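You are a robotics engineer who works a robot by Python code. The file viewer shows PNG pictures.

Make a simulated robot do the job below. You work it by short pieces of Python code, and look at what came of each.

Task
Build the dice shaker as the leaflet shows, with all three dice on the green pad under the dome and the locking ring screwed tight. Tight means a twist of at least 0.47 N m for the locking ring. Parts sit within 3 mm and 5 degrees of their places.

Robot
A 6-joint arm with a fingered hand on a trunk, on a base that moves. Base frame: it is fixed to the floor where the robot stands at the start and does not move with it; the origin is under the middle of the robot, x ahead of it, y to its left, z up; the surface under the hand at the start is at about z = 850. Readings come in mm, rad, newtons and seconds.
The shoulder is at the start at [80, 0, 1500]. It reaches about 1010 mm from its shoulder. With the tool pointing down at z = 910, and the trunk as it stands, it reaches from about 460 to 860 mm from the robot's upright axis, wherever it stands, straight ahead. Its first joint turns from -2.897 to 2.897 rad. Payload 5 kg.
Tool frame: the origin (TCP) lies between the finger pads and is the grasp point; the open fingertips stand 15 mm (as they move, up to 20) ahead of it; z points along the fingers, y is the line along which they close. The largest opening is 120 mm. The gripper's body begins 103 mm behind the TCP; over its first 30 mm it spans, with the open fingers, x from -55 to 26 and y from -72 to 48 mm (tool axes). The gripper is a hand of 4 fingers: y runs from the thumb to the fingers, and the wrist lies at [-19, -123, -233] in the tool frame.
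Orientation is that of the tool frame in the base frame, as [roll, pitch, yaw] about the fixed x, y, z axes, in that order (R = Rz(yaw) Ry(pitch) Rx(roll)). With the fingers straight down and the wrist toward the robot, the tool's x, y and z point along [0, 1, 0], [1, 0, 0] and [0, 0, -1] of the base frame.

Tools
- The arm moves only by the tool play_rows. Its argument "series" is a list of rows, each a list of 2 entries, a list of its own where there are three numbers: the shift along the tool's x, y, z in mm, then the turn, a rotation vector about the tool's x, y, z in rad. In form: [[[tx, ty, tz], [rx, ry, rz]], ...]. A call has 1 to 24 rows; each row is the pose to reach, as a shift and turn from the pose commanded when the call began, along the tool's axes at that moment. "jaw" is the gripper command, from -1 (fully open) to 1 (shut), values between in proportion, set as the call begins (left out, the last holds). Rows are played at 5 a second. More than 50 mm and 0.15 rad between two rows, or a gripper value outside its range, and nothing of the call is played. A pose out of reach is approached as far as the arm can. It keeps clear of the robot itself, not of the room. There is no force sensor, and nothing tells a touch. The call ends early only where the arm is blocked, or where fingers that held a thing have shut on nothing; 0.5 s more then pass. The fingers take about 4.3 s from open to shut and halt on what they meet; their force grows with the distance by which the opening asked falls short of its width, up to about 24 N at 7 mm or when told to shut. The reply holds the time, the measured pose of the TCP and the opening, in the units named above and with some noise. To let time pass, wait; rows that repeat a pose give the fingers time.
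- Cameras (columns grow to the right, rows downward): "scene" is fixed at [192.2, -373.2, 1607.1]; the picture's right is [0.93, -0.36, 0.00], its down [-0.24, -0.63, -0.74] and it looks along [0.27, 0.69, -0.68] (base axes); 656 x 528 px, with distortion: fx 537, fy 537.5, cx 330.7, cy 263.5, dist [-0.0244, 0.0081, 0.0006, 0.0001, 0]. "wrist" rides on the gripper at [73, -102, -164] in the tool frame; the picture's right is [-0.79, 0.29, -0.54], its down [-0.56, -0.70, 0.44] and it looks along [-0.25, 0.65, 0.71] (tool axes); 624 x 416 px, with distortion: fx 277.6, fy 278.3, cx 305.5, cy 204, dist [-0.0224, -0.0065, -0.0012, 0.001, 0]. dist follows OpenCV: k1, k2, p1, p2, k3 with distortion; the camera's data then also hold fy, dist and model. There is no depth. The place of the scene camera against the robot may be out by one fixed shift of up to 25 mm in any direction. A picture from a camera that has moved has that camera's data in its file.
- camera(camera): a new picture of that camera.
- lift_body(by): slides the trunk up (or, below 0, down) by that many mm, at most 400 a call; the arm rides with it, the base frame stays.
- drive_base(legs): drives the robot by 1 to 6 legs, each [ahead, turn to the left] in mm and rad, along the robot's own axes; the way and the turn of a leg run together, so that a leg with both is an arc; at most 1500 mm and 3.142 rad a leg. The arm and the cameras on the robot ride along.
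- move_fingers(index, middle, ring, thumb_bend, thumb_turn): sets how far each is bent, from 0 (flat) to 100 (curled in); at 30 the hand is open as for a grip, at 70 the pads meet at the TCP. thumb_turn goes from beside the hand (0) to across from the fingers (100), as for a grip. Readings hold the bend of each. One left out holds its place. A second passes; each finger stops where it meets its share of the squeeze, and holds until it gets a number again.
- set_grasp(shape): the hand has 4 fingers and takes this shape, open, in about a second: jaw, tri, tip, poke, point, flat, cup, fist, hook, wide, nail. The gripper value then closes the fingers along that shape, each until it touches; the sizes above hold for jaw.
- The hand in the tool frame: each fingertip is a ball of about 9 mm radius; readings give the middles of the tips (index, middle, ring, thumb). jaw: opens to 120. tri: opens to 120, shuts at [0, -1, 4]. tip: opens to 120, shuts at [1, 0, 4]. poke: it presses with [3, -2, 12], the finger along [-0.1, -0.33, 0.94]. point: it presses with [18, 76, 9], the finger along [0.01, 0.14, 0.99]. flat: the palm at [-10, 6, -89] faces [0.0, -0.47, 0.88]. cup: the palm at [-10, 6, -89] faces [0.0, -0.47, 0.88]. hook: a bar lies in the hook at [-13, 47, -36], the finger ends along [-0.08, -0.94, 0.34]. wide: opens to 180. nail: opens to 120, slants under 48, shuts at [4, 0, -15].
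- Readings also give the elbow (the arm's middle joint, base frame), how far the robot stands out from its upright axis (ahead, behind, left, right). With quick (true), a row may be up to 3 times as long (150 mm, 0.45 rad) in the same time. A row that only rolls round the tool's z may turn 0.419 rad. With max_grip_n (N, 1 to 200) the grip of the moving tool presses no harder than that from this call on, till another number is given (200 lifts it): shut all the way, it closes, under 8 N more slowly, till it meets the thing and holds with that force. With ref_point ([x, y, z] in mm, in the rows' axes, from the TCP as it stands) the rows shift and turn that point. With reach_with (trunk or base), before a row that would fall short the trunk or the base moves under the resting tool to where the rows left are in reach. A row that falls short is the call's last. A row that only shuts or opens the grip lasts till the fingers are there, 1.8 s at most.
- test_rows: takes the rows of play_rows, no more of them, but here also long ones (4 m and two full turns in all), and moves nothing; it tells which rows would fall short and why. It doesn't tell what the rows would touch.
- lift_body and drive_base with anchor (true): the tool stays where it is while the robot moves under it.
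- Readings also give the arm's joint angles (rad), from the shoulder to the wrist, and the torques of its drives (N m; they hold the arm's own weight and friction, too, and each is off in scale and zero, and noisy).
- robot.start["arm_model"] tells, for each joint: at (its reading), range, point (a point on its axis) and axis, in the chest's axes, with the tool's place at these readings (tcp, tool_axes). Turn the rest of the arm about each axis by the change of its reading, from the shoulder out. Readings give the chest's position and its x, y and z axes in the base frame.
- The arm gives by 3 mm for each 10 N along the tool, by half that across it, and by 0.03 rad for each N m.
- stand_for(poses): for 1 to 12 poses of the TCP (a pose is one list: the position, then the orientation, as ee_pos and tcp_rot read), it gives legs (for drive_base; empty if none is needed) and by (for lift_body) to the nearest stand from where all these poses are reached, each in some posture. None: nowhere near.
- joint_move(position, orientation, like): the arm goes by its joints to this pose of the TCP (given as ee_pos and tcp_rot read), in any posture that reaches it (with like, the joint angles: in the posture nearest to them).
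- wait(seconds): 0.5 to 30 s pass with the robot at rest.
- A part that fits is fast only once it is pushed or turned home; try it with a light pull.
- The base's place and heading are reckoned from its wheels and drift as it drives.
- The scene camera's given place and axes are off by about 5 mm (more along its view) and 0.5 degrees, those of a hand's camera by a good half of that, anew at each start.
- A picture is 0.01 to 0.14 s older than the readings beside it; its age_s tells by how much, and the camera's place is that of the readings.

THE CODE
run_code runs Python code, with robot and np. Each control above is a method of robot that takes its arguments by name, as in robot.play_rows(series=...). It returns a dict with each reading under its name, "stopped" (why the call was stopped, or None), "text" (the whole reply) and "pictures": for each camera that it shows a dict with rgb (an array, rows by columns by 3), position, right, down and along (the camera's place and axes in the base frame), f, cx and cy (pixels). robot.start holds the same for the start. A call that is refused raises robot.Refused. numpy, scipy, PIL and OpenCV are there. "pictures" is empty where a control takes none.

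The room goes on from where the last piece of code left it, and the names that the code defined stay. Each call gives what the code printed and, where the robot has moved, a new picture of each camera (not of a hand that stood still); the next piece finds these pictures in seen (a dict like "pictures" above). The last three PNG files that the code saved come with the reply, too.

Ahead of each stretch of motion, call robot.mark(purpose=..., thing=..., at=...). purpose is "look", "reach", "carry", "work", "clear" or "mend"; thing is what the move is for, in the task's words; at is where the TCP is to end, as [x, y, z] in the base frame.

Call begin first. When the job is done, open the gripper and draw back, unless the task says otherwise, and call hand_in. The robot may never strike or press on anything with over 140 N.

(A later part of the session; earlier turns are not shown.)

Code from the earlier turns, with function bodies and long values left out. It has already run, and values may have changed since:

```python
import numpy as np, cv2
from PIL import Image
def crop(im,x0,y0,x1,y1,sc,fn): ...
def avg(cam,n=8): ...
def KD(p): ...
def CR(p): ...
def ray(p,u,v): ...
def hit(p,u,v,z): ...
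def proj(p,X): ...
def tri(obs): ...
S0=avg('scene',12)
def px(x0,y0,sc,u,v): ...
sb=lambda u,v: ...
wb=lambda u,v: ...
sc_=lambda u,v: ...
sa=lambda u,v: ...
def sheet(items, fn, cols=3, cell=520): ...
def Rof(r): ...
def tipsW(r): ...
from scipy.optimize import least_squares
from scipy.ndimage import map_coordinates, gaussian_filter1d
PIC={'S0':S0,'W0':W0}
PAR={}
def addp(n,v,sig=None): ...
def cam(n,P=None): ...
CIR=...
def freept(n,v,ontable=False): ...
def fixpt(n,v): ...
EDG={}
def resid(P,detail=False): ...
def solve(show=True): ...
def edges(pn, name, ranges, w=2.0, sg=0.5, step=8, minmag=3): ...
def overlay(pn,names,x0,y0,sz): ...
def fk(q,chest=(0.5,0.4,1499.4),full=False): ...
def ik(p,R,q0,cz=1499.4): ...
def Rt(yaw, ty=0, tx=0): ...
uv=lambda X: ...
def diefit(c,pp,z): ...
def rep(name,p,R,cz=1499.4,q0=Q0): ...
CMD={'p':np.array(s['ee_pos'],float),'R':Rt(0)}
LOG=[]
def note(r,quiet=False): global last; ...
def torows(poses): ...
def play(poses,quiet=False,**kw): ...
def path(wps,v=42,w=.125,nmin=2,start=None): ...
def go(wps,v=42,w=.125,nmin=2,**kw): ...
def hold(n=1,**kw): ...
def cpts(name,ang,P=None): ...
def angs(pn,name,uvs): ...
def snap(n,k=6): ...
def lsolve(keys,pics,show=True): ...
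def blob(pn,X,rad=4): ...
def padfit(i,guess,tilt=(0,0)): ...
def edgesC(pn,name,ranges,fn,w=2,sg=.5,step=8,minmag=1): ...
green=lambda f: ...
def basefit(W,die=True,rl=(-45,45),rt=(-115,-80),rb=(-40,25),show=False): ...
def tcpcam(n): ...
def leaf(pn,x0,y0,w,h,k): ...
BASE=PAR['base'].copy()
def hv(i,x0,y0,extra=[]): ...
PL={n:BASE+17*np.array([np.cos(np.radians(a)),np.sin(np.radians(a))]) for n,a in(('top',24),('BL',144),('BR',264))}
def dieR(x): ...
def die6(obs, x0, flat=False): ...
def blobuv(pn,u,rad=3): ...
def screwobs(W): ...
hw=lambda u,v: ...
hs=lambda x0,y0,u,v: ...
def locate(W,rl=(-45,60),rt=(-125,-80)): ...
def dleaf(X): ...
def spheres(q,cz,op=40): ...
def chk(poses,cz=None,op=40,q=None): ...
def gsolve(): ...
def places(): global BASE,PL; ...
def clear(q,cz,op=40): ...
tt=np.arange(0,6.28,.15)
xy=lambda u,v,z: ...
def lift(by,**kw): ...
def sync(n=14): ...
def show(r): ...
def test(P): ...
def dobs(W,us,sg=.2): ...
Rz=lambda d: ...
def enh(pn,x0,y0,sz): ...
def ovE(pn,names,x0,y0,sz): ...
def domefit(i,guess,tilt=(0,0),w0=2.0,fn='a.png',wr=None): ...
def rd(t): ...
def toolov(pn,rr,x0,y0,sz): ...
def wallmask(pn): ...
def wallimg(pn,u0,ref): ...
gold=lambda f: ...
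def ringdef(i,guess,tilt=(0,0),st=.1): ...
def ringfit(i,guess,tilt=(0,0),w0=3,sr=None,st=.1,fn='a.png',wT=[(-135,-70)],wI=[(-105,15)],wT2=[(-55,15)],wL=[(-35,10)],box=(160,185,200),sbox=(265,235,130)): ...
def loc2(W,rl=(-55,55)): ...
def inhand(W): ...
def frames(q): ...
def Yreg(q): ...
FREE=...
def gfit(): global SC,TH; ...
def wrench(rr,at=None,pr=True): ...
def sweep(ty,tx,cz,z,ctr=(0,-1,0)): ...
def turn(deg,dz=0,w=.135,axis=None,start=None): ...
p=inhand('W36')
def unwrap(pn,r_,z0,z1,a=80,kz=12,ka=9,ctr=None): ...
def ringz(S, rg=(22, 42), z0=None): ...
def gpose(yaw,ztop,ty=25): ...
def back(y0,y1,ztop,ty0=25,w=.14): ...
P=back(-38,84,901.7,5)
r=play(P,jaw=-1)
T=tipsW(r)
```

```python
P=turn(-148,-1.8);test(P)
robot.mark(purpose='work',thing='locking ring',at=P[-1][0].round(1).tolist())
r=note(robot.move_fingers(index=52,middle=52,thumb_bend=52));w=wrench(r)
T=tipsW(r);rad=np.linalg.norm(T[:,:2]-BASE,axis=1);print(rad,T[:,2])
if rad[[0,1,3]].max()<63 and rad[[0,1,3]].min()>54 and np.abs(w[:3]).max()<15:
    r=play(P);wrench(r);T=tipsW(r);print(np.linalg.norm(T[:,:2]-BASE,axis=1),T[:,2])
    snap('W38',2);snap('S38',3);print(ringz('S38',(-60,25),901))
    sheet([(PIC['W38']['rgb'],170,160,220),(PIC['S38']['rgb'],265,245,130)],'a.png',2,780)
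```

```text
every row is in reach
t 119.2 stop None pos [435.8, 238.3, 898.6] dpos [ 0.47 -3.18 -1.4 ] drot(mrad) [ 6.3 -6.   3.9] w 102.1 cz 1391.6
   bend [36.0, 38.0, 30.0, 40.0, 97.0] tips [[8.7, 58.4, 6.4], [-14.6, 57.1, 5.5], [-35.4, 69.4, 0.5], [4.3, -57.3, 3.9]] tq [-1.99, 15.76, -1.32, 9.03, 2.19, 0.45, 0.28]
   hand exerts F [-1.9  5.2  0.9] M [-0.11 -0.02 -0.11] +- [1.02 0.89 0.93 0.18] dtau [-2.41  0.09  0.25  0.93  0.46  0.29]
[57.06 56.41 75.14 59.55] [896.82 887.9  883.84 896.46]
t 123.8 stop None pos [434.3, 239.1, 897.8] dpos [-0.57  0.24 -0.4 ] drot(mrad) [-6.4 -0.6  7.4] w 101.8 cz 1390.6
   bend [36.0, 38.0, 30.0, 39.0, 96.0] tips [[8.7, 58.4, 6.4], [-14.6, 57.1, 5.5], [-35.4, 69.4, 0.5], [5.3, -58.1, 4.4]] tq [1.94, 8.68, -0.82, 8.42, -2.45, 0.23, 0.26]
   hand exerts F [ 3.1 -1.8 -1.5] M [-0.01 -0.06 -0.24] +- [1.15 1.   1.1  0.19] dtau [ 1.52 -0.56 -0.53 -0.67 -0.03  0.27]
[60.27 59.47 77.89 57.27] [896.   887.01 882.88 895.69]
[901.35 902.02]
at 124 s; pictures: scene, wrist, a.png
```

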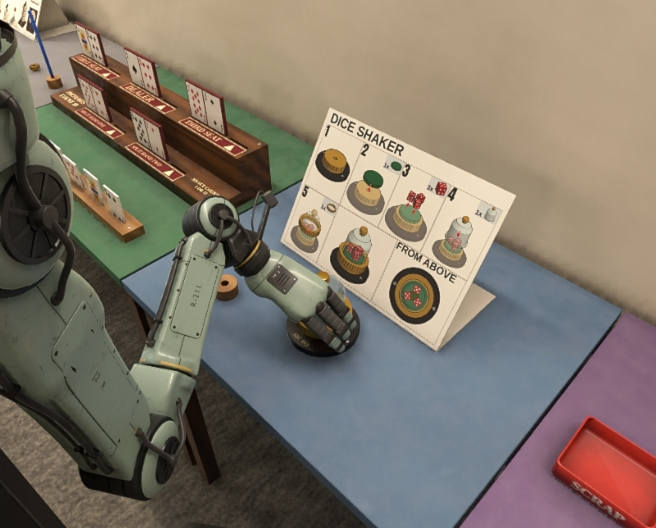

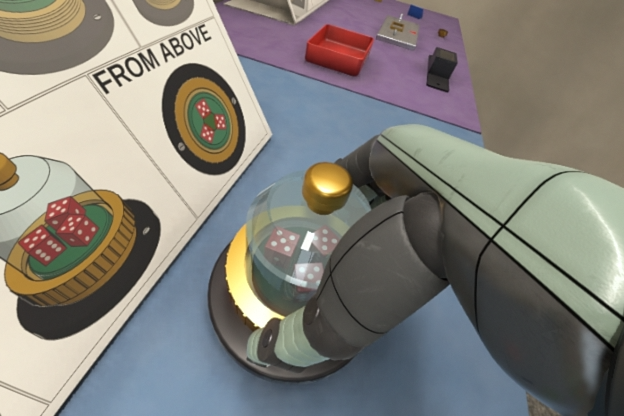

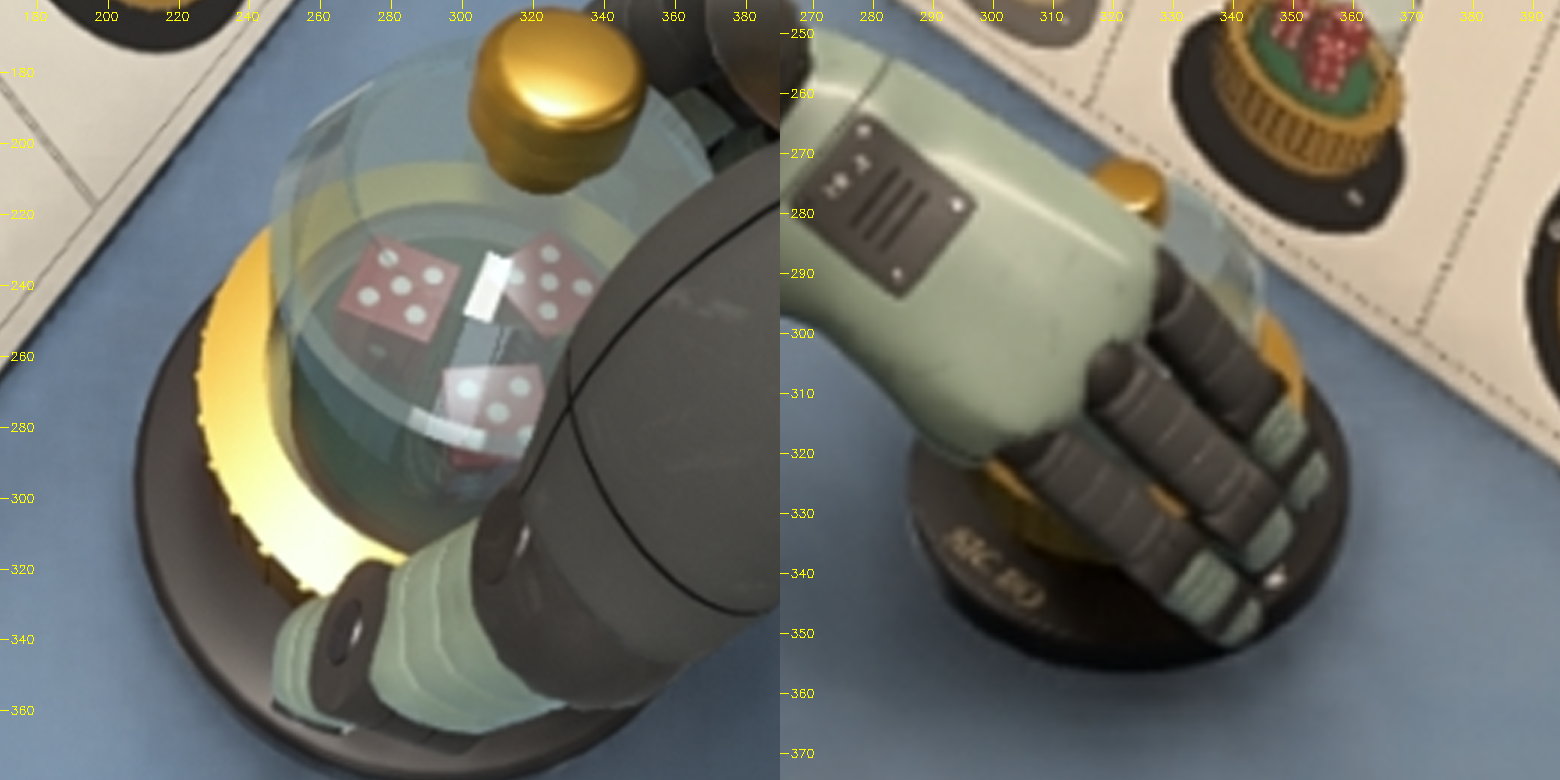

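```python
DXY=np.array([[451.38,246.37],[420.97,251.63],[432.79,223.5]]);DTOP=np.c_[DXY,[914.9]*3]
def zfit(pn,r_,rgs,z):
    addp('zz',z);CIR['tmp']=lambda P:(P['base'],P['zz'],P[r_])
    for w in(2.2,1.3):
        EDG.pop((pn,'tmp'),None);edges(pn,'tmp',rgs,w,step=2)
        if (pn,'tmp') not in EDG:return np.nan
        ang,pts,nor,_=EDG.pop((pn,'tmp'));c=cam(pn)
        PAR['zz']=least_squares(lambda x:((proj(c,cpts('tmp',ang,{**PAR,'zz':x}))-pts)*nor).sum(1)/.3,PAR['zz'],loss='soft_l1').x
    return round(float(PAR['zz'][0]),2)
def circ(r_,z): a=np.radians(np.arange(0,360,5.));return np.c_[BASE[0]+r_*np.cos(a),BASE[1]+r_*np.sin(a),z+0*a]
def meas(i,z,srg):
    W,S='W%d'%i,'S%d'%i
    for w in(3,1.3): edges(W,'footLow',[(-45,15)],w,step=4);edges(W,'footTop',[(-70,-55),(50,75)],w,step=4);lsolve(['e'+W],[W],False)
    print(i,'wrist outer',zfit(W,'rRo',[(-50,5)],z),'inner',zfit(W,'rRi',[(-45,15)],z),'far outer',zfit(W,'rRo',[(-165,-120)],z),'scene',zfit(S,'rRo',srg[0],z),zfit(S,'rRi',srg[1],z) if srg[1] else None)
    f=lambda n:[(proj(cam(n),np.r_[circ(51.9,z),circ(40,z)]),(255,0,255)),(proj(cam(n),DTOP),(0,255,255)),(proj(cam(n),cpts('footLow',tt)),(0,255,0))]
    return [(PIC[W]['rgb'],185,165,220,f(W)),(PIC[S]['rgb'],275,262,100,f(S))]
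SA=([(-65,-38)],[(-60,-38)]);SB=([(-48,-34)],None)
sheet(meas(37,901.8,SA)+meas(38,900.8,SB),'a.png',2,750)
print('S36 same arcs',zfit('S36','rRo',SA[0],901.8),zfit('S36','rRi',SA[1],901.8),zfit('S36','rRo',SB[0],901.8))
```

```text
37 wrist outer 900.84 inner 902.45 far outer 902.06 scene 901.45 902.59
38 wrist outer 900.77 inner 901.8 far outer 901.43 scene 905.59 None
S36 same arcs 901.84 902.63 901.91
at 124 s; pictures: a.png
```

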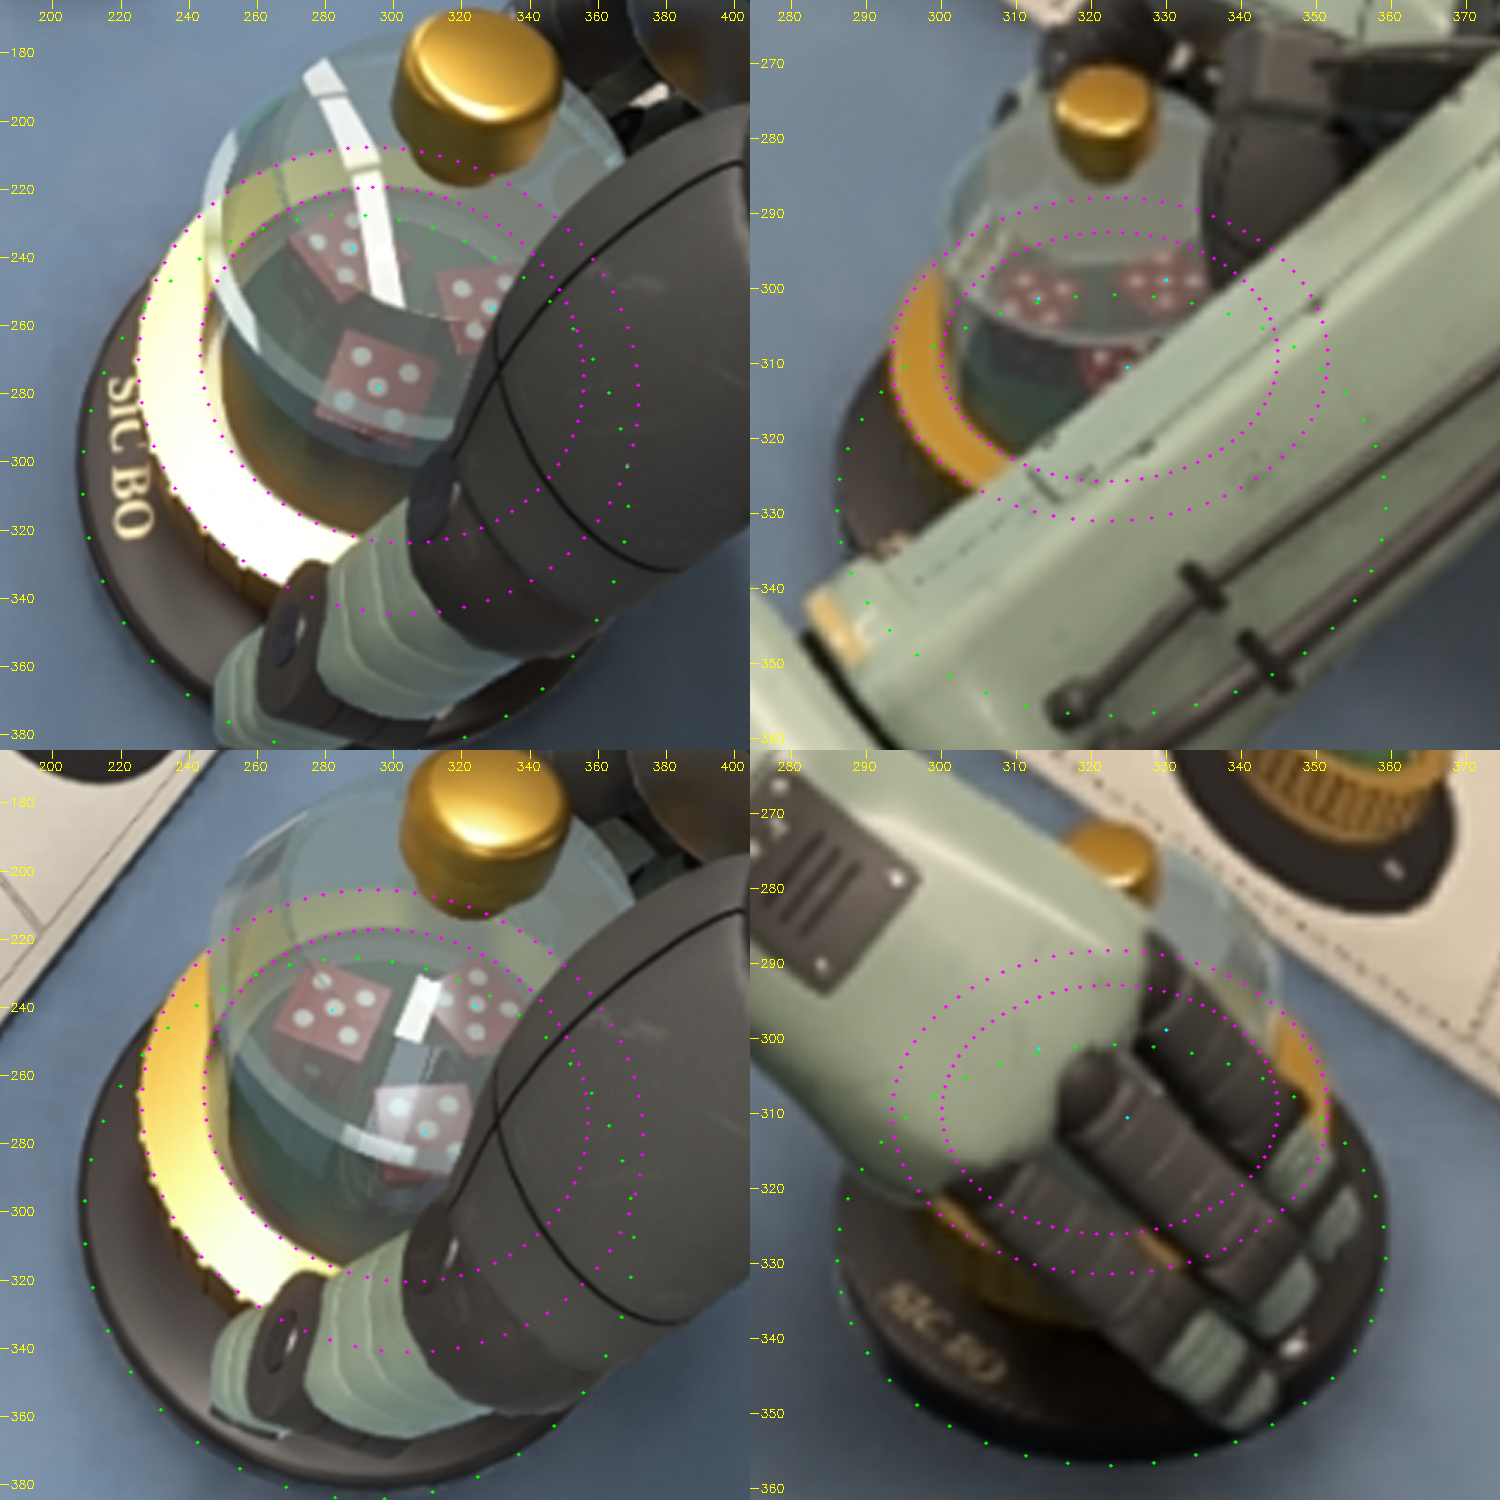

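```python
def ret(i,ztop,y0=-64,y1=84):
    P=back(y0,y1,ztop);test(P)
    robot.mark(purpose='reach',thing='locking ring',at=P[-1][0].round(1).tolist())
    r=play(P,jaw=-1,quiet=True);w=wrench(r);T=tipsW(r);print('t',r['t'],'tips',np.linalg.norm(T[:,:2]-BASE,axis=1),T[:,2],'cz',r['chest position'][2])
    for k,n in(('scene','S%d'%i),('wrist','W%d'%i)):
        if k in r['pictures']:
            p=dict(r['pictures'][k]);p['flt']=p['rgb'].astype(float);PIC[n]=p
            if k=='wrist':addp('e'+n,[0]*6,[.8]*3+[.003]*3)
        else: snap(n,1)
    return r
r=ret(39,899.5);FREE.append(LOG[-1][0])
sheet(meas(39,900.6,SA),'a.png',2,750)
```

```text
every row is in reach
   hand exerts F [-0.8  0.3 -0.1] M [-0.1  -0.13 -0.01] +- [1.02 0.89 0.92 0.18] dtau [-0.54 -0.48  0.55 -0.04 -0.07 -0.02]
t 128.6 tips [70.29 71.58 78.13 67.54] [895.66 885.67 880.7  894.08] cz 1391.7
39 wrist outer 897.47 inner 899.08 far outer 899.06 scene 900.31 901.44
at 129 s; pictures: scene, wrist, a.png
```

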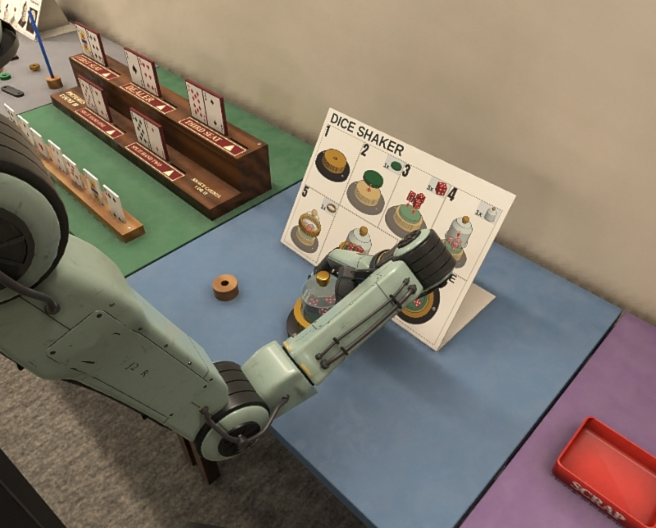

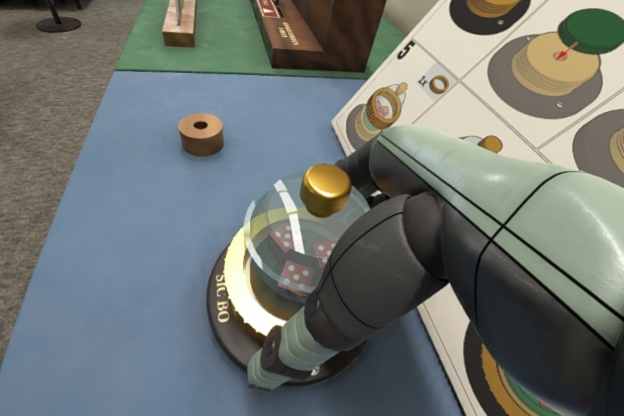

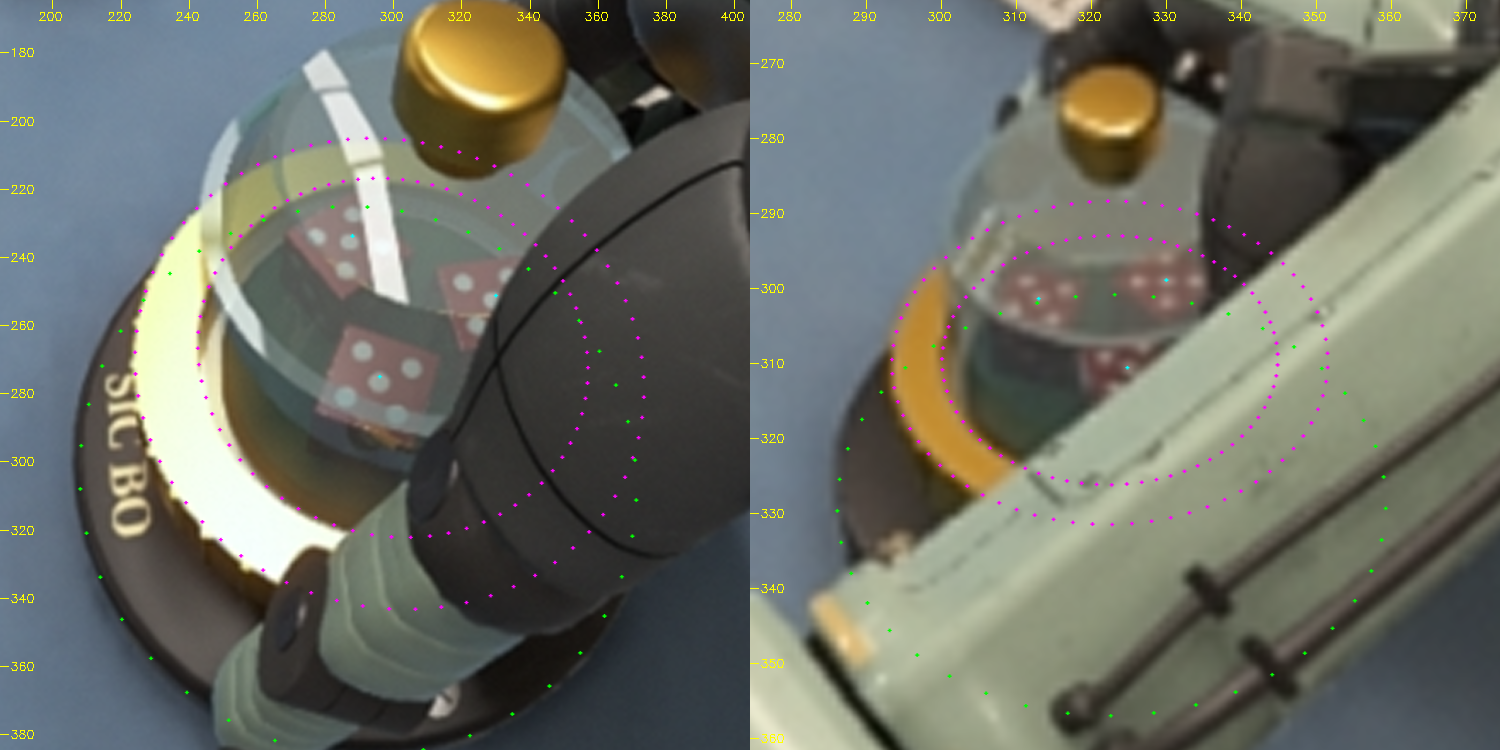

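```python
def ok(r): assert not r['stopped'] and 'out of reach' not in r['text'],r['text']
def keep(r,i):
    for k,n in(('scene','S%d'%i),('wrist','W%d'%i)):
        p=dict(r['pictures'][k] if k in r['pictures'] else robot.camera(camera=k)['pictures'][k]);p['flt']=p['rgb'].astype(float);PIC[n]=p
        if k=='wrist':addp('e'+n,[0]*6,[.8]*3+[.003]*3)
def ret(i,ztop,y0=-64,y1=84):
    P=back(y0,y1,ztop)
    robot.mark(purpose='reach',thing='locking ring',at=P[-1][0].round(1).tolist())
    r=play(P,jaw=-1,quiet=True);ok(r);keep(r,i);T=tipsW(r);S='S%d'%i
    z=(zfit(S,'rRo',SA[0],ztop)+zfit(S,'rRi',SA[1],ztop))/2
    print('back t',r['t'],'tips z',T[:,2],'ring top',z);return z
def grip():
    robot.mark(purpose='work',thing='locking ring',at=CMD['p'].round(1).tolist())
    r=note(robot.move_fingers(index=52,middle=52,thumb_bend=52),True);rad=np.linalg.norm(tipsW(r)[:,:2]-BASE,axis=1)
    assert rad[[0,1,3]].max()<64 and rad[[0,1,3]].min()>53,rad
zt_=900.8;idx=40
for k in range(4):
    grip();r=play(turn(-148,-1.2),quiet=True);ok(r);w=wrench(r);print('   tips',r['fingertips'])
    if w[5]<-.6:break
    z=ret(idx,zt_-1.2);idx+=1
    assert abs(z-(zt_-1.2))<.8
    zt_=z
sheet(meas(idx-1,zt_,SA),'a.png',2,750)
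```

```text
Traceback (most recent call last):
  File "code79", line 19, in <module>
    grip();r=play(turn(-148,-1.2),quiet=True);ok(r);w=wrench(r);print('   tips',r['fingertips'])
    ~~~~^^
  File "code79", line 16, in grip
    assert rad[[0,1,3]].max()<64 and rad[[0,1,3]].min()>53,rad
           ^^^^^^^^^^^^^^^^^^^^^^^^^^^^^^^^^^^^^^^^^^^^^^^
AssertionError: [64.54 58.73 77.46 57.94]
at 130 s; pictures: scene, wrist
```

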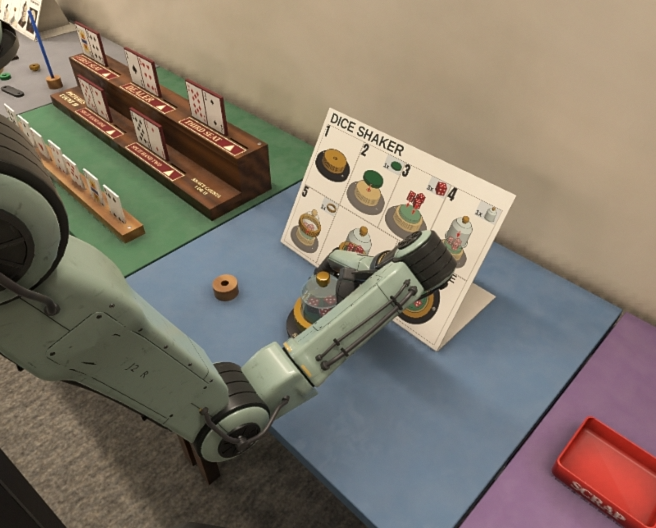

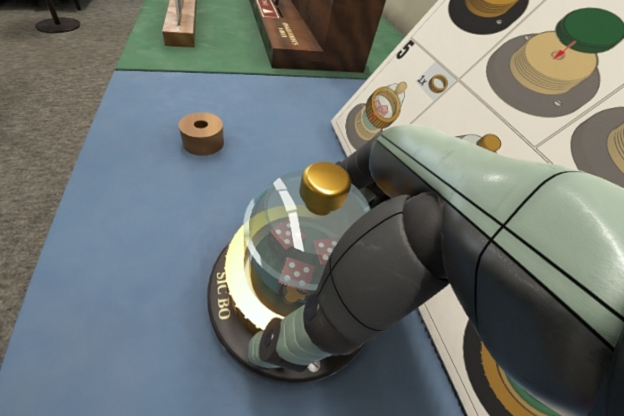

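```python
show(LOG[-2][0]);show(last);wrench(last);print(last['text'])
```

```text
t 128.6 stop None pos [435.7, 242.0, 896.1] dpos [ 0.37  0.52 -1.7 ] drot(mrad) [ 2.8  4.4 -1. ] w 115.2 cz 1391.7
   bend [30.0, 30.0, 30.0, 33.0, 97.0] tips [[7.5, 68.3, 4.2], [-14.0, 69.1, 5.1], [-35.4, 69.4, 0.5], [0.3, -69.1, 2.2]] tq [-0.12, 15.28, -0.68, 9.34, 1.22, -0.1, -0.03]
t 129.7 stop None pos [436.8, 240.5, 896.0] dpos [ 1.47 -0.98 -1.8 ] drot(mrad) [ 4.4  2.2 -2.8] w 108.4 cz 1390.7
   bend [32.0, 38.0, 30.0, 35.0, 97.0] tips [[9.1, 63.8, 5.2], [-14.7, 57.1, 6.3], [-35.4, 69.4, 0.5], [2.6, -58.1, 4.6]] tq [-1.2, 16.37, -1.16, 8.54, 2.28, 0.66, 0.28]
   hand exerts F [-0.7  4.9  0.9] M [ 0.08  0.11 -0.14] +- [1.03 0.9  0.92 0.18] dtau [-1.62  0.66 -0.25  1.01  0.69  0.29]
t: 129.7
ee_pos: [436.8, 240.5, 896.0]
tcp_rot: [3.137, -0.439, 3.036]
grip_width: 108.4
shape: fingers
bend: [32.0, 38.0, 30.0, 35.0, 97.0]
fingertips: [[9.1, 63.8, 5.2], [-14.7, 57.1, 6.3], [-35.4, 69.4, 0.5], [2.6, -58.1, 4.6]]
joint angles: [-0.225, 0.258, 0.0, 1.696, 0.831, -1.965, -0.757]
joint torques: [-1.2, 16.37, -1.16, 8.54, 2.28, 0.66, 0.28]
elbow: [217.8, 29.6, 1009.7]
trunk travel left (down, up): [-671.0, 169.0]
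robot x, y, heading: [1.9, -3.6, -0.004]
stands out: [600.0, 296.0, 338.0, 338.0]
chest position: [-0.8, -1.1, 1390.7]
chest axes: [[1.0, -0.0003, -0.0002], [0.0003, 1.0, 0.0007], [0.0002, -0.0007, 1.0]]
at 130 s; pictures: none, as the robot has not moved
```

```python
def grip():
    robot.mark(purpose='work',thing='locking ring',at=CMD['p'].round(1).tolist())
    r=note(robot.move_fingers(index=52,middle=52,thumb_bend=52),True);rad=np.linalg.norm(tipsW(r)[:,:2]-BASE,axis=1);print('grip',rad)
    assert rad[3]<64 and rad[:2].min()<64 and rad[[0,1,3]].min()>53,rad
for k in range(4):
    if k:grip()
    r=play(turn(-148,-1.2),quiet=True);ok(r);w=wrench(r);print('   tips',r['fingertips'])
    if w[5]<-.6:break
    z=ret(idx,zt_-1.2);idx+=1
    assert abs(z-(zt_-1.2))<.8
    zt_=z
sheet(meas(idx-1,zt_,SA),'a.png',2,750)
```

```text
hand exerts F [ 4.1 -2.2 -0.3] M [-0.11 -0.06 -0.31] +- [1.15 1.01 1.1  0.19] dtau [ 1.84  0.13 -0.4  -1.14  0.07  0.34]
   tips [[8.6, 67.0, 4.1], [-15.2, 57.8, 6.5], [-35.4, 69.4, 0.5], [4.1, -58.0, 5.2]]
back t 139.2 tips z [899.05 888.35 883.25 897.44] ring top 899.5350000000001
grip [61.92 57.44 75.78 60.7 ]
   hand exerts F [ 2.9 -0.6  1.4] M [ 0.01 -0.11  0.09] +- [1.15 1.   1.1  0.19] dtau [ 0.64  0.88  0.67 -0.75  0.64  0.14]
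   tips [[9.1, 61.7, 5.6], [-15.1, 57.0, 5.9], [-35.4, 69.4, 0.5], [2.2, -59.5, 4.0]]
back t 150.6 tips z [893.45 883.73 879.16 891.96] ring top 898.37
grip [64.17 56.77 76.27 59.09]
   hand exerts F [ 3. -4.  1.] M [-0.06 -0.17 -0.21] +- [1.16 1.01 1.1  0.19] dtau [ 1.96 -0.74  0.05 -1.51 -0.22  0.32]
   tips [[9.3, 64.0, 6.2], [-14.5, 56.1, 5.3], [-35.4, 69.4, 0.5], [4.2, -58.3, 3.6]]
back t 162.0 tips z [897.25 886.   881.31 894.13] ring top 897.645
grip [57.14 57.74 77.18 58.96]
   hand exerts F [ 1.1 -0.2  3.2] M [-0.02 -0.19 -0.12] +- [1.16 1.01 1.1  0.19] dtau [ 0.06  1.17  1.21 -0.9   0.45  0.3 ]
   tips [[8.9, 57.6, 5.8], [-15.2, 56.6, 4.9], [-35.4, 69.4, 0.5], [3.4, -58.8, 2.5]]
back t 173.5 tips z [894.38 884.01 878.75 891.74] ring top 896.725
43 wrist outer 896.1 inner 897.26 far outer 896.49 scene 895.31 898.11
at 174 s; pictures: scene, wrist, a.png
```

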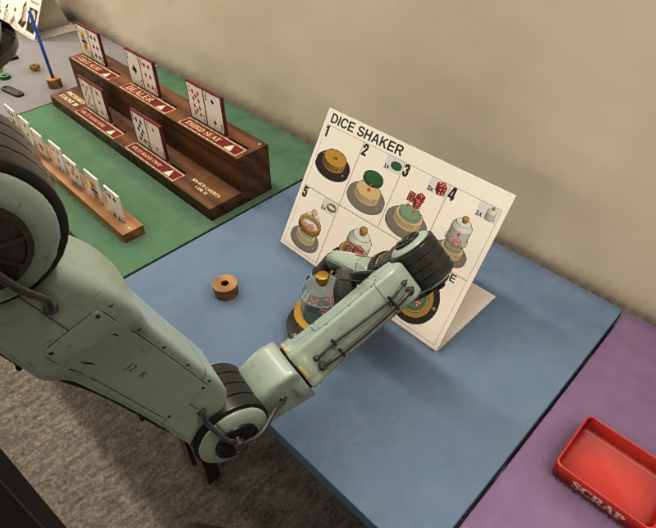

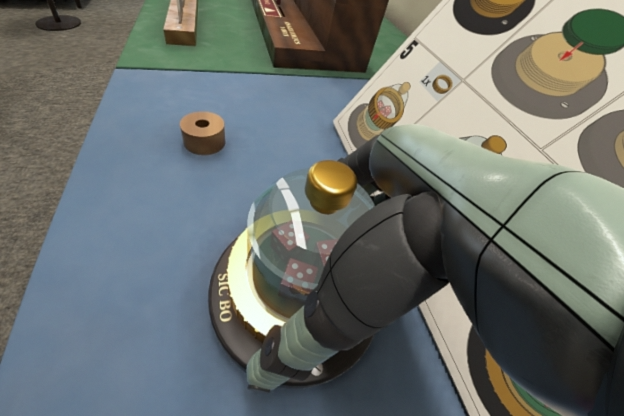

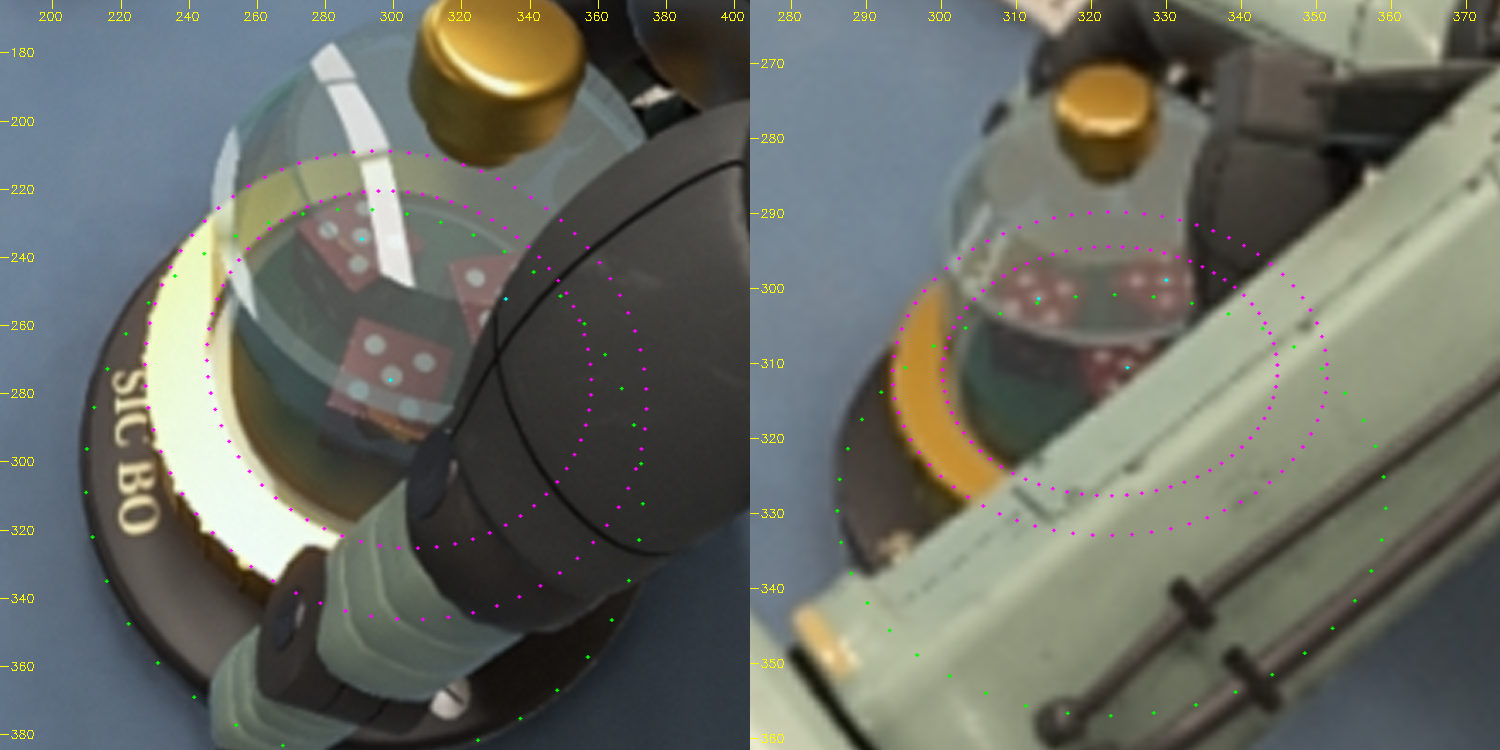

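```python
FREE+=[l[0] for l in LOG if l[0]['t']>135 and l[0]['shape']=='jaw'];gfit()
zt_=896.0;tight=False
for k in range(2):
    grip();yaw=84
    for h in range(2):
        r=play(turn(-74,-.6,w=.12),quiet=True,max_grip_n=9);ok(r);yaw-=74;w=wrench(r);show(r)
        if w[5]<-.5:tight=True;break
    if tight:break
    z=ret(idx,zt_-1.23);idx+=1;zt_-=1.23
    if abs(z-zt_)>1.5:break
print(tight,yaw,zt_)
snap('W%d'%idx,1);snap('S%d'%idx,1);sheet(meas(idx,zt_,SA),'a.png',2,750);idx+=1
```

```text
n 37 resid [0.47 0.43 0.45 0.09 0.09 0.06] scale [1. 1. 1. 1. 1. 1.]
grip [66.23 58.47 77.1  58.23]
   hand exerts F [ 3.7  3.3 -2.3] M [-0.12 -0.16 -0.51] +- [1.17 1.2  1.23 0.19] dtau [-0.29  1.23 -0.34 -0.36  0.89  0.33]
t 177.8 stop None pos [434.0, 240.1, 894.5] dpos [-2.09  0.1   0.36] drot(mrad) [-3.7  1.7 14.8] w 108.3 cz 1390.8
   bend [33.0, 37.0, 30.0, 35.0, 98.0] tips [[11.4, 64.0, 5.7], [-13.7, 57.4, 6.2], [-35.4, 69.4, 0.5], [0.5, -59.4, 4.3]] tq [0.07, 6.9, -0.24, 10.18, -0.13, 2.18, 0.34]
True 10 896.0
44 wrist outer 895.38 inner 896.08 far outer 895.65 scene 894.83 896.76
at 178 s; pictures: scene, wrist, a.png
```

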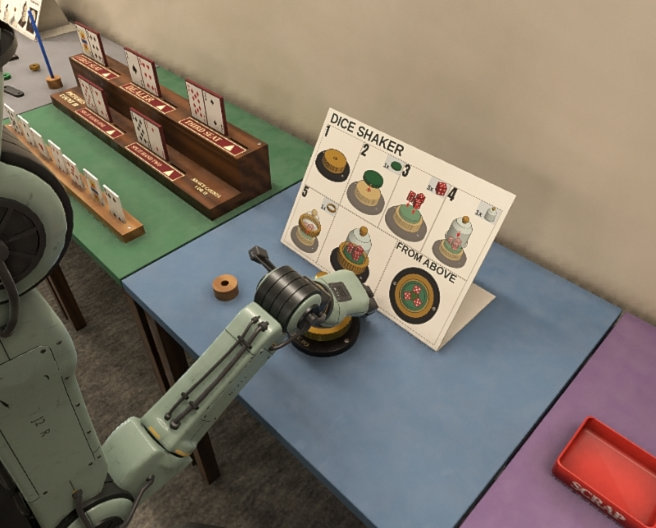

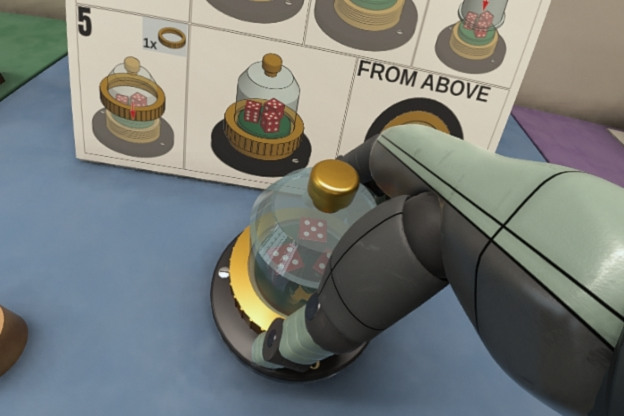

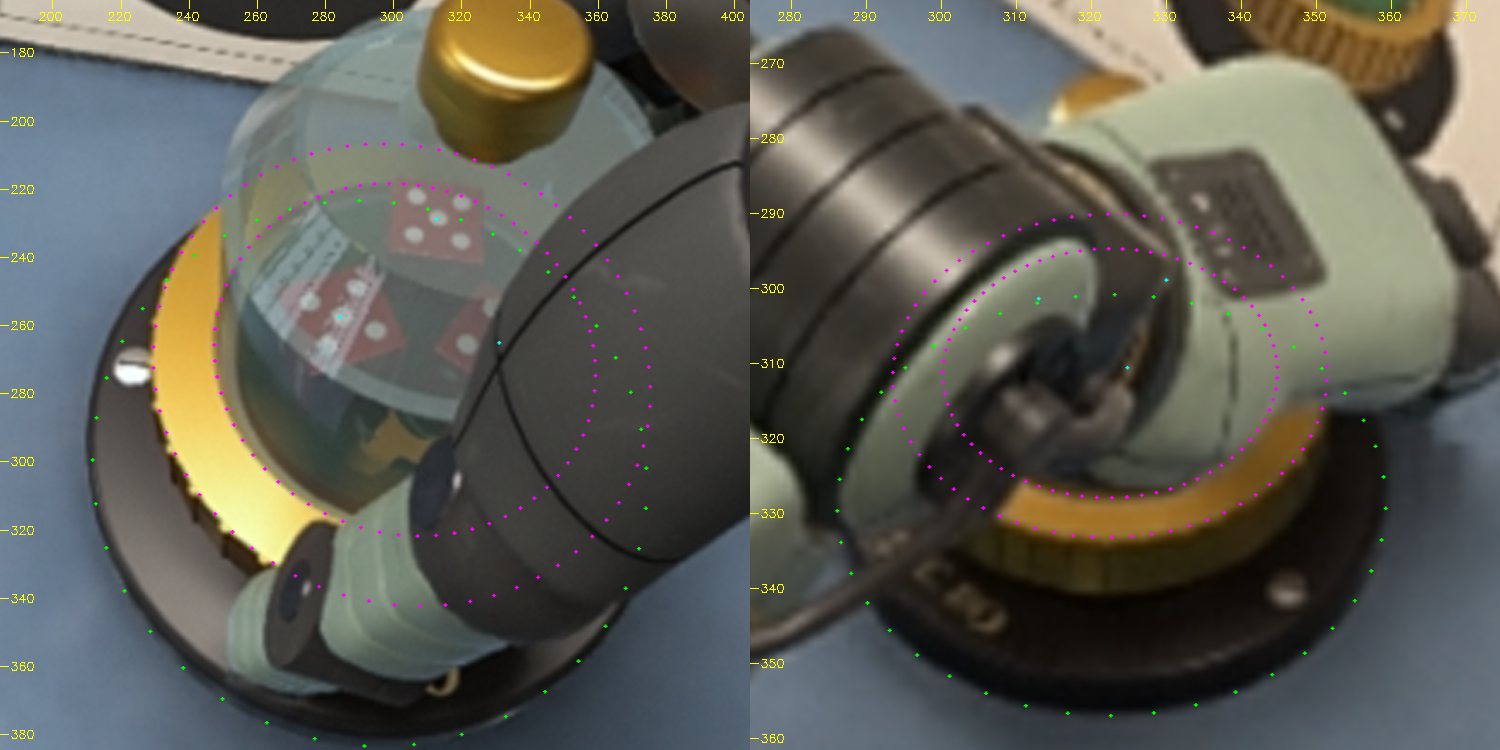

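```python
def ribs(pn,z,rg,r_=52.2):
    c=cam(pn);a0=np.degrees(np.arctan2(*(c['position'][:2]-BASE)[::-1]));aa=np.arange(round(a0)+rg[0],round(a0)+rg[1],.25);prof=0
    for dz in np.linspace(4,15,10):
        u=proj(c,np.c_[BASE[0]+r_*np.cos(np.radians(aa)),BASE[1]+r_*np.sin(np.radians(aa)),z-dz+0*aa]);prof=prof+map_coordinates(PIC[pn]['flt'][...,:2].sum(2),[u[:,1],u[:,0]],order=1)
    prof=np.log(prof);return aa,prof-gaussian_filter1d(prof,24)
def phase(pn,z,rg,N):
    aa,p=ribs(pn,z,rg);v=(p*np.hanning(len(p))*np.exp(1j*N*np.radians(aa))).mean();return round(float(np.degrees(np.angle(v))/N%(360/N)),2),round(float(abs(v)),4)
snap('S44',4)
r=play([(CMD['p'],CMD['R'])]*2+turn(-5,0,w=.025),max_grip_n=22);ok(r);wrench(r)
snap('W45',2);snap('S45',4)
amp=[(phase('S44',895.5,(-25,50),N)[1],N) for N in range(28,56)];N=max(amp)[1];print(sorted(amp)[::-1][:5])
print(phase('S44',895.5,(-25,50),N),phase('S45',895.5,(-25,50),N),ringz('S44',(-25,50),895.5),ringz('S45',(-25,50),895.5))
Image.fromarray(np.vstack([np.clip(unwrap(n,52.2,872,900,a=60,ka=10,kz=10,ctr=260)*1.6,0,255).astype(np.uint8) for n in('S44','S45')])).save('a.png')
```

```text
t 179.6 stop None pos [434.5, 239.5, 893.4] dpos [-1.56 -0.38 -0.75] drot(mrad) [ 0.4  2.4 10. ] w 108.3 cz 1390.8
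   bend [33.0, 37.0, 30.0, 35.0, 98.0] tips [[11.4, 64.0, 5.7], [-13.7, 57.4, 6.2], [-35.4, 69.4, 0.5], [-0.2, -59.1, 4.4]] tq [-0.13, 5.88, -0.63, 9.79, -0.2, 2.18, 0.33]
   hand exerts F [ 3.8  3.9 -3.4] M [-0.06 -0.24 -0.49] +- [1.2  1.19 1.24 0.19] dtau [-0.49  0.63 -0.8  -0.25  0.84  0.32]
[(0.0051, 40), (0.0051, 39), (0.0049, 41), (0.0049, 38), (0.0046, 28)]
(0.58, 0.0051) (8.97, 0.0044) [895.32 894.68] [894.24 894.75]
at 180 s; pictures: scene, wrist, a.png
```

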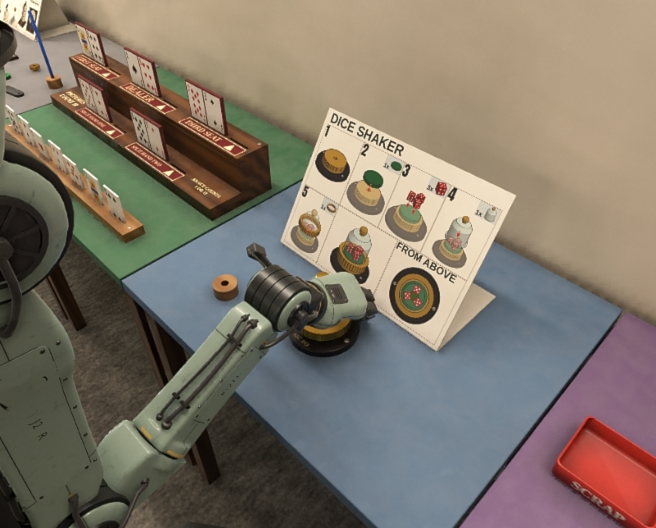

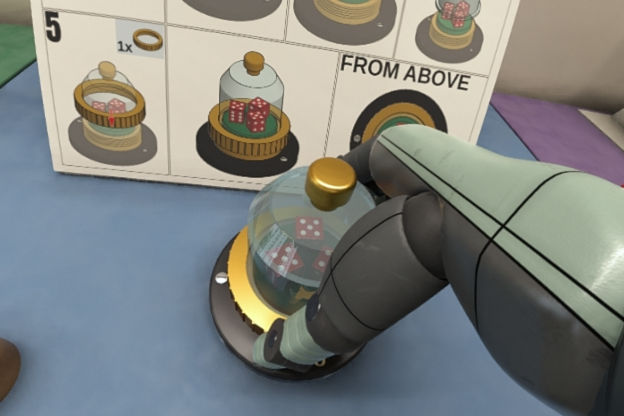

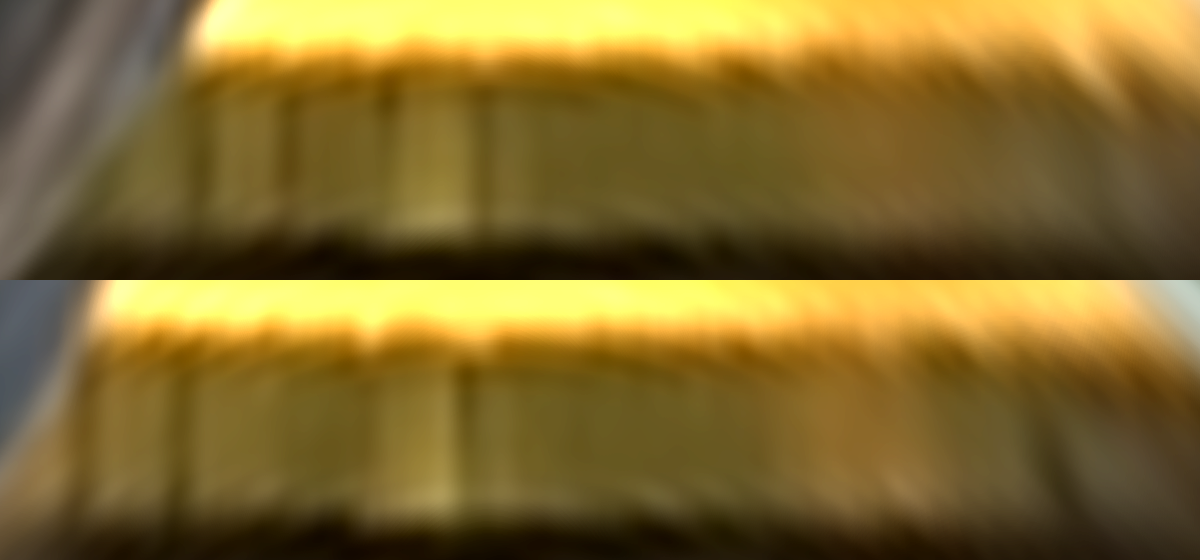

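```python
r=note(robot.move_fingers(index=60,middle=60,thumb_bend=60));wrench(r);T=tipsW(r);print(np.linalg.norm(T[:,:2]-BASE,axis=1),T[:,2])
r=play(turn(-7,0,w=.025));ok(r);wrench(r);T=tipsW(r);print(np.linalg.norm(T[:,:2]-BASE,axis=1),T[:,2])
snap('W46',2);snap('S46',4)
def ribpic(ns): Image.fromarray(np.vstack([np.clip(unwrap(n,52.2,874,898,a=70,ka=10,kz=8,ctr=250)*1.6,0,255).astype(np.uint8) for n in ns])).save('a.png')
ribpic(('S44','S45','S46'));print([phase(n,895,(-28,20),38) for n in('S44','S45','S46')])
```

```text
t 180.6 stop None pos [437.3, 240.3, 893.1] dpos [ 1.24  0.42 -1.05] drot(mrad) [ 0.  -4.2  6. ] w 101.2 cz 1391.9
   bend [38.0, 38.0, 30.0, 39.0, 98.0] tips [[9.9, 54.9, 6.8], [-14.3, 56.3, 5.8], [-35.4, 69.4, 0.5], [1.1, -60.2, 2.9]] tq [-1.02, 3.98, -1.59, 9.78, 0.61, 1.0, 0.24]
   hand exerts F [-2.   2.8 -1.8] M [-0.03 -0.07 -0.32] +- [1.2  1.19 1.24 0.19] dtau [-1.38 -1.26 -0.84  0.57 -0.35  0.23]
[58.56 59.9  78.94 57.68] [891.35 882.04 877.99 890.69]
t 182.1 stop None pos [436.1, 241.0, 892.9] dpos [ 0.09  1.28 -1.25] drot(mrad) [-1.3  3.3 26.6] w 101.2 cz 1391.9
   bend [38.0, 38.0, 30.0, 39.0, 100.0] tips [[10.8, 55.3, 7.0], [-14.3, 55.9, 7.6], [-35.4, 69.4, 0.5], [-4.1, -60.0, 2.9]] tq [-1.2, 3.83, -0.05, 12.18, -0.03, 1.18, 0.5]
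   hand exerts F [-5.2  0.4  3.4] M [-0.22 -0.28 -0.91] +- [1.22 1.17 1.24 0.19] dtau [-1.56 -1.16  1.54  0.17 -0.18  0.49]
[58.19 57.98 77.38 58.68] [890.92 879.8  877.3  888.74]
[(6.61, 0.0125), (5.49, 0.0099), (4.87, 0.0098)]
at 182 s; pictures: scene, wrist, a.png
```

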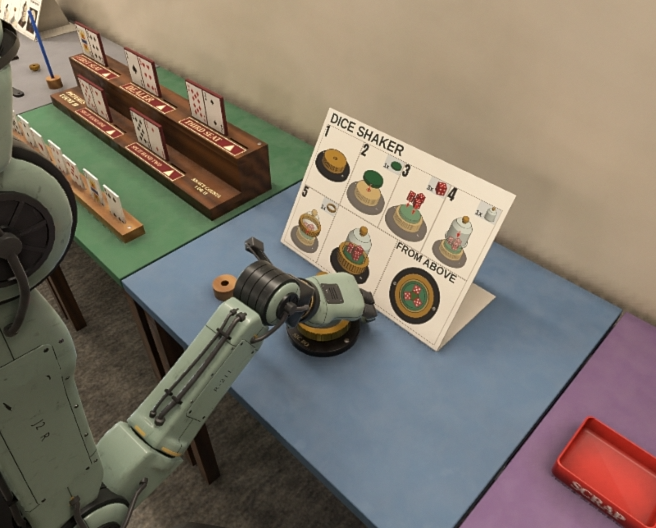

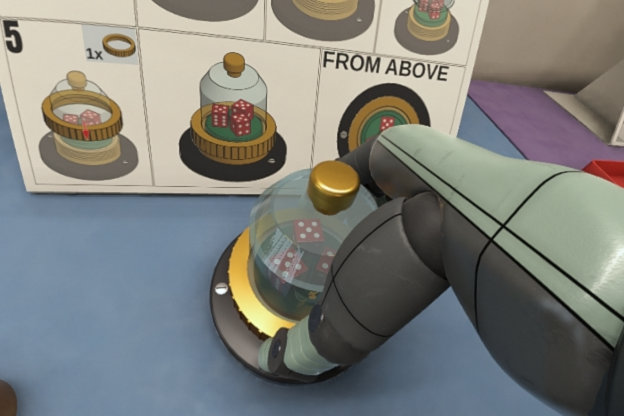

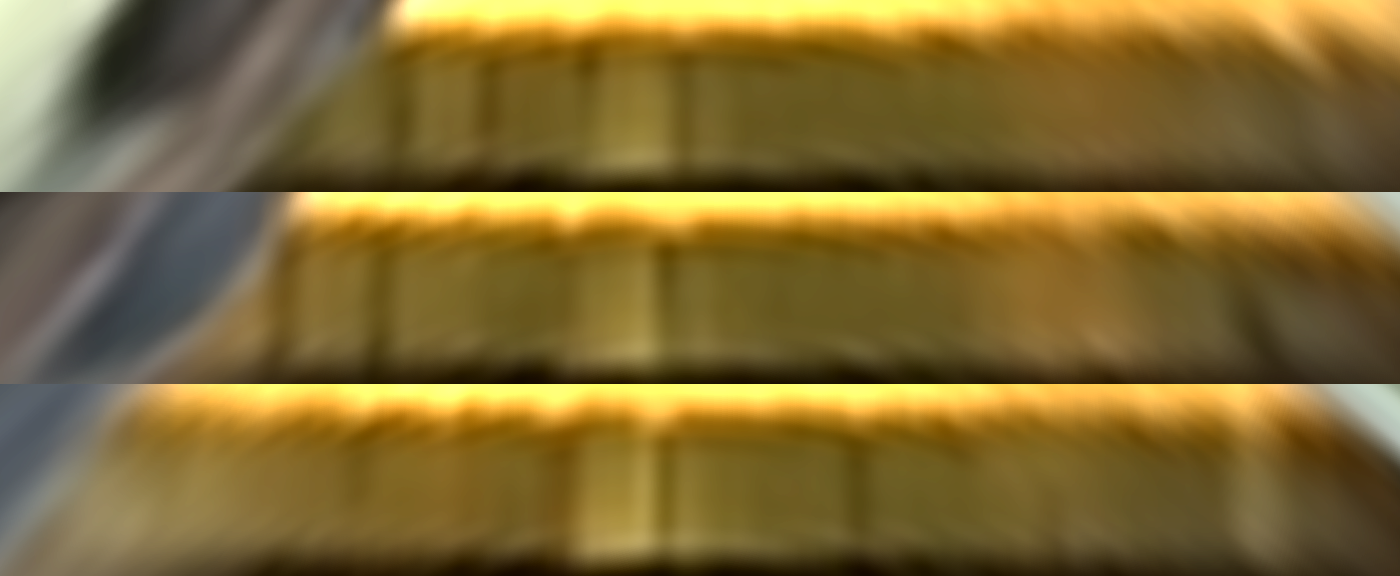

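```python
p0=CMD['p'].copy();R0=CMD['R'];R1=Rz(1.5)@R0;pe=xy(455,170,1035)
P=[(p0,R1)]*3+path([(p0+[0,0,60],R1),(p0+[0,3,118],R1),(pe,Rt(10,22))],v=36,start=(p0,R1));chk(P,op=120);test(P)
robot.mark(purpose='clear',thing='locking ring',at=pe.round(1).tolist())
r=play(P,jaw=-1);wrench(r)
snap('W47',3);snap('S47',6)
print(ringz('S47',(-70,70),894.7),[zfit('S47','rRo',[a],894.7) for a in((-70,-30),(-20,20),(30,70))],phase('S47',895,(-28,20),38))
f=lambda n:[(proj(cam(n),np.r_[circ(51.9,894.7),circ(40,894.7),circ(38.5,943.3),circ(12,984.4)[::3]]),(255,0,255)),(proj(cam(n),np.array([np.r_[PL[k],914.9] for k in PL])),(0,255,255))]
sheet([(PIC['S47']['rgb'],273,262,100),(PIC['S47']['rgb'],273,262,100,f('S47'))],'a.png',2,780)
Image.fromarray(np.clip(np.abs(PIC['S47']['flt']-S0['flt'])*3,0,255).astype(np.uint8)).resize((1312,1056)).save('b.png')
```

```text
rows 12 ikerr 0.0 {'upper': 431, 'fore': 321, 'wrist': 307, 'neck': 202, 'palm': 119, 'cam': 256, 'fing': 49, 'wall': 348, 'tab': 148} qmin [-0.91 -0.24  2.25 -0.19 -1.81  0.64] qmax [-0.49  0.01  2.53  0.01 -1.24  0.75]
every row is in reach
t 184.8 stop None pos [348.0, 339.8, 1033.5] dpos [-0.04  0.99 -1.5 ] drot(mrad) [0.4 3.5 1. ] w 115.9 cz 1391.0
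   bend [30.0, 30.0, 30.0, 32.0, 97.0] tips [[8.1, 68.5, 3.6], [-14.3, 69.5, 3.4], [-35.4, 69.4, 0.5], [-0.4, -69.6, 1.3]] tq [0.49, 8.17, -0.85, 7.45, -0.47, 1.45, 0.03]
   hand exerts F [ 1.5  0.4 -2.8] M [ 0.03 -0.04 -0.01] +- [0.93 0.7  1.36 0.15] dtau [ 0.13 -0.79 -0.73  0.04  0.13  0.01]
[895.69 894.8 ] [894.92, 894.94, 894.37] (6.02, 0.0055)
at 185 s; pictures: scene, wrist, a.png, b.png
```

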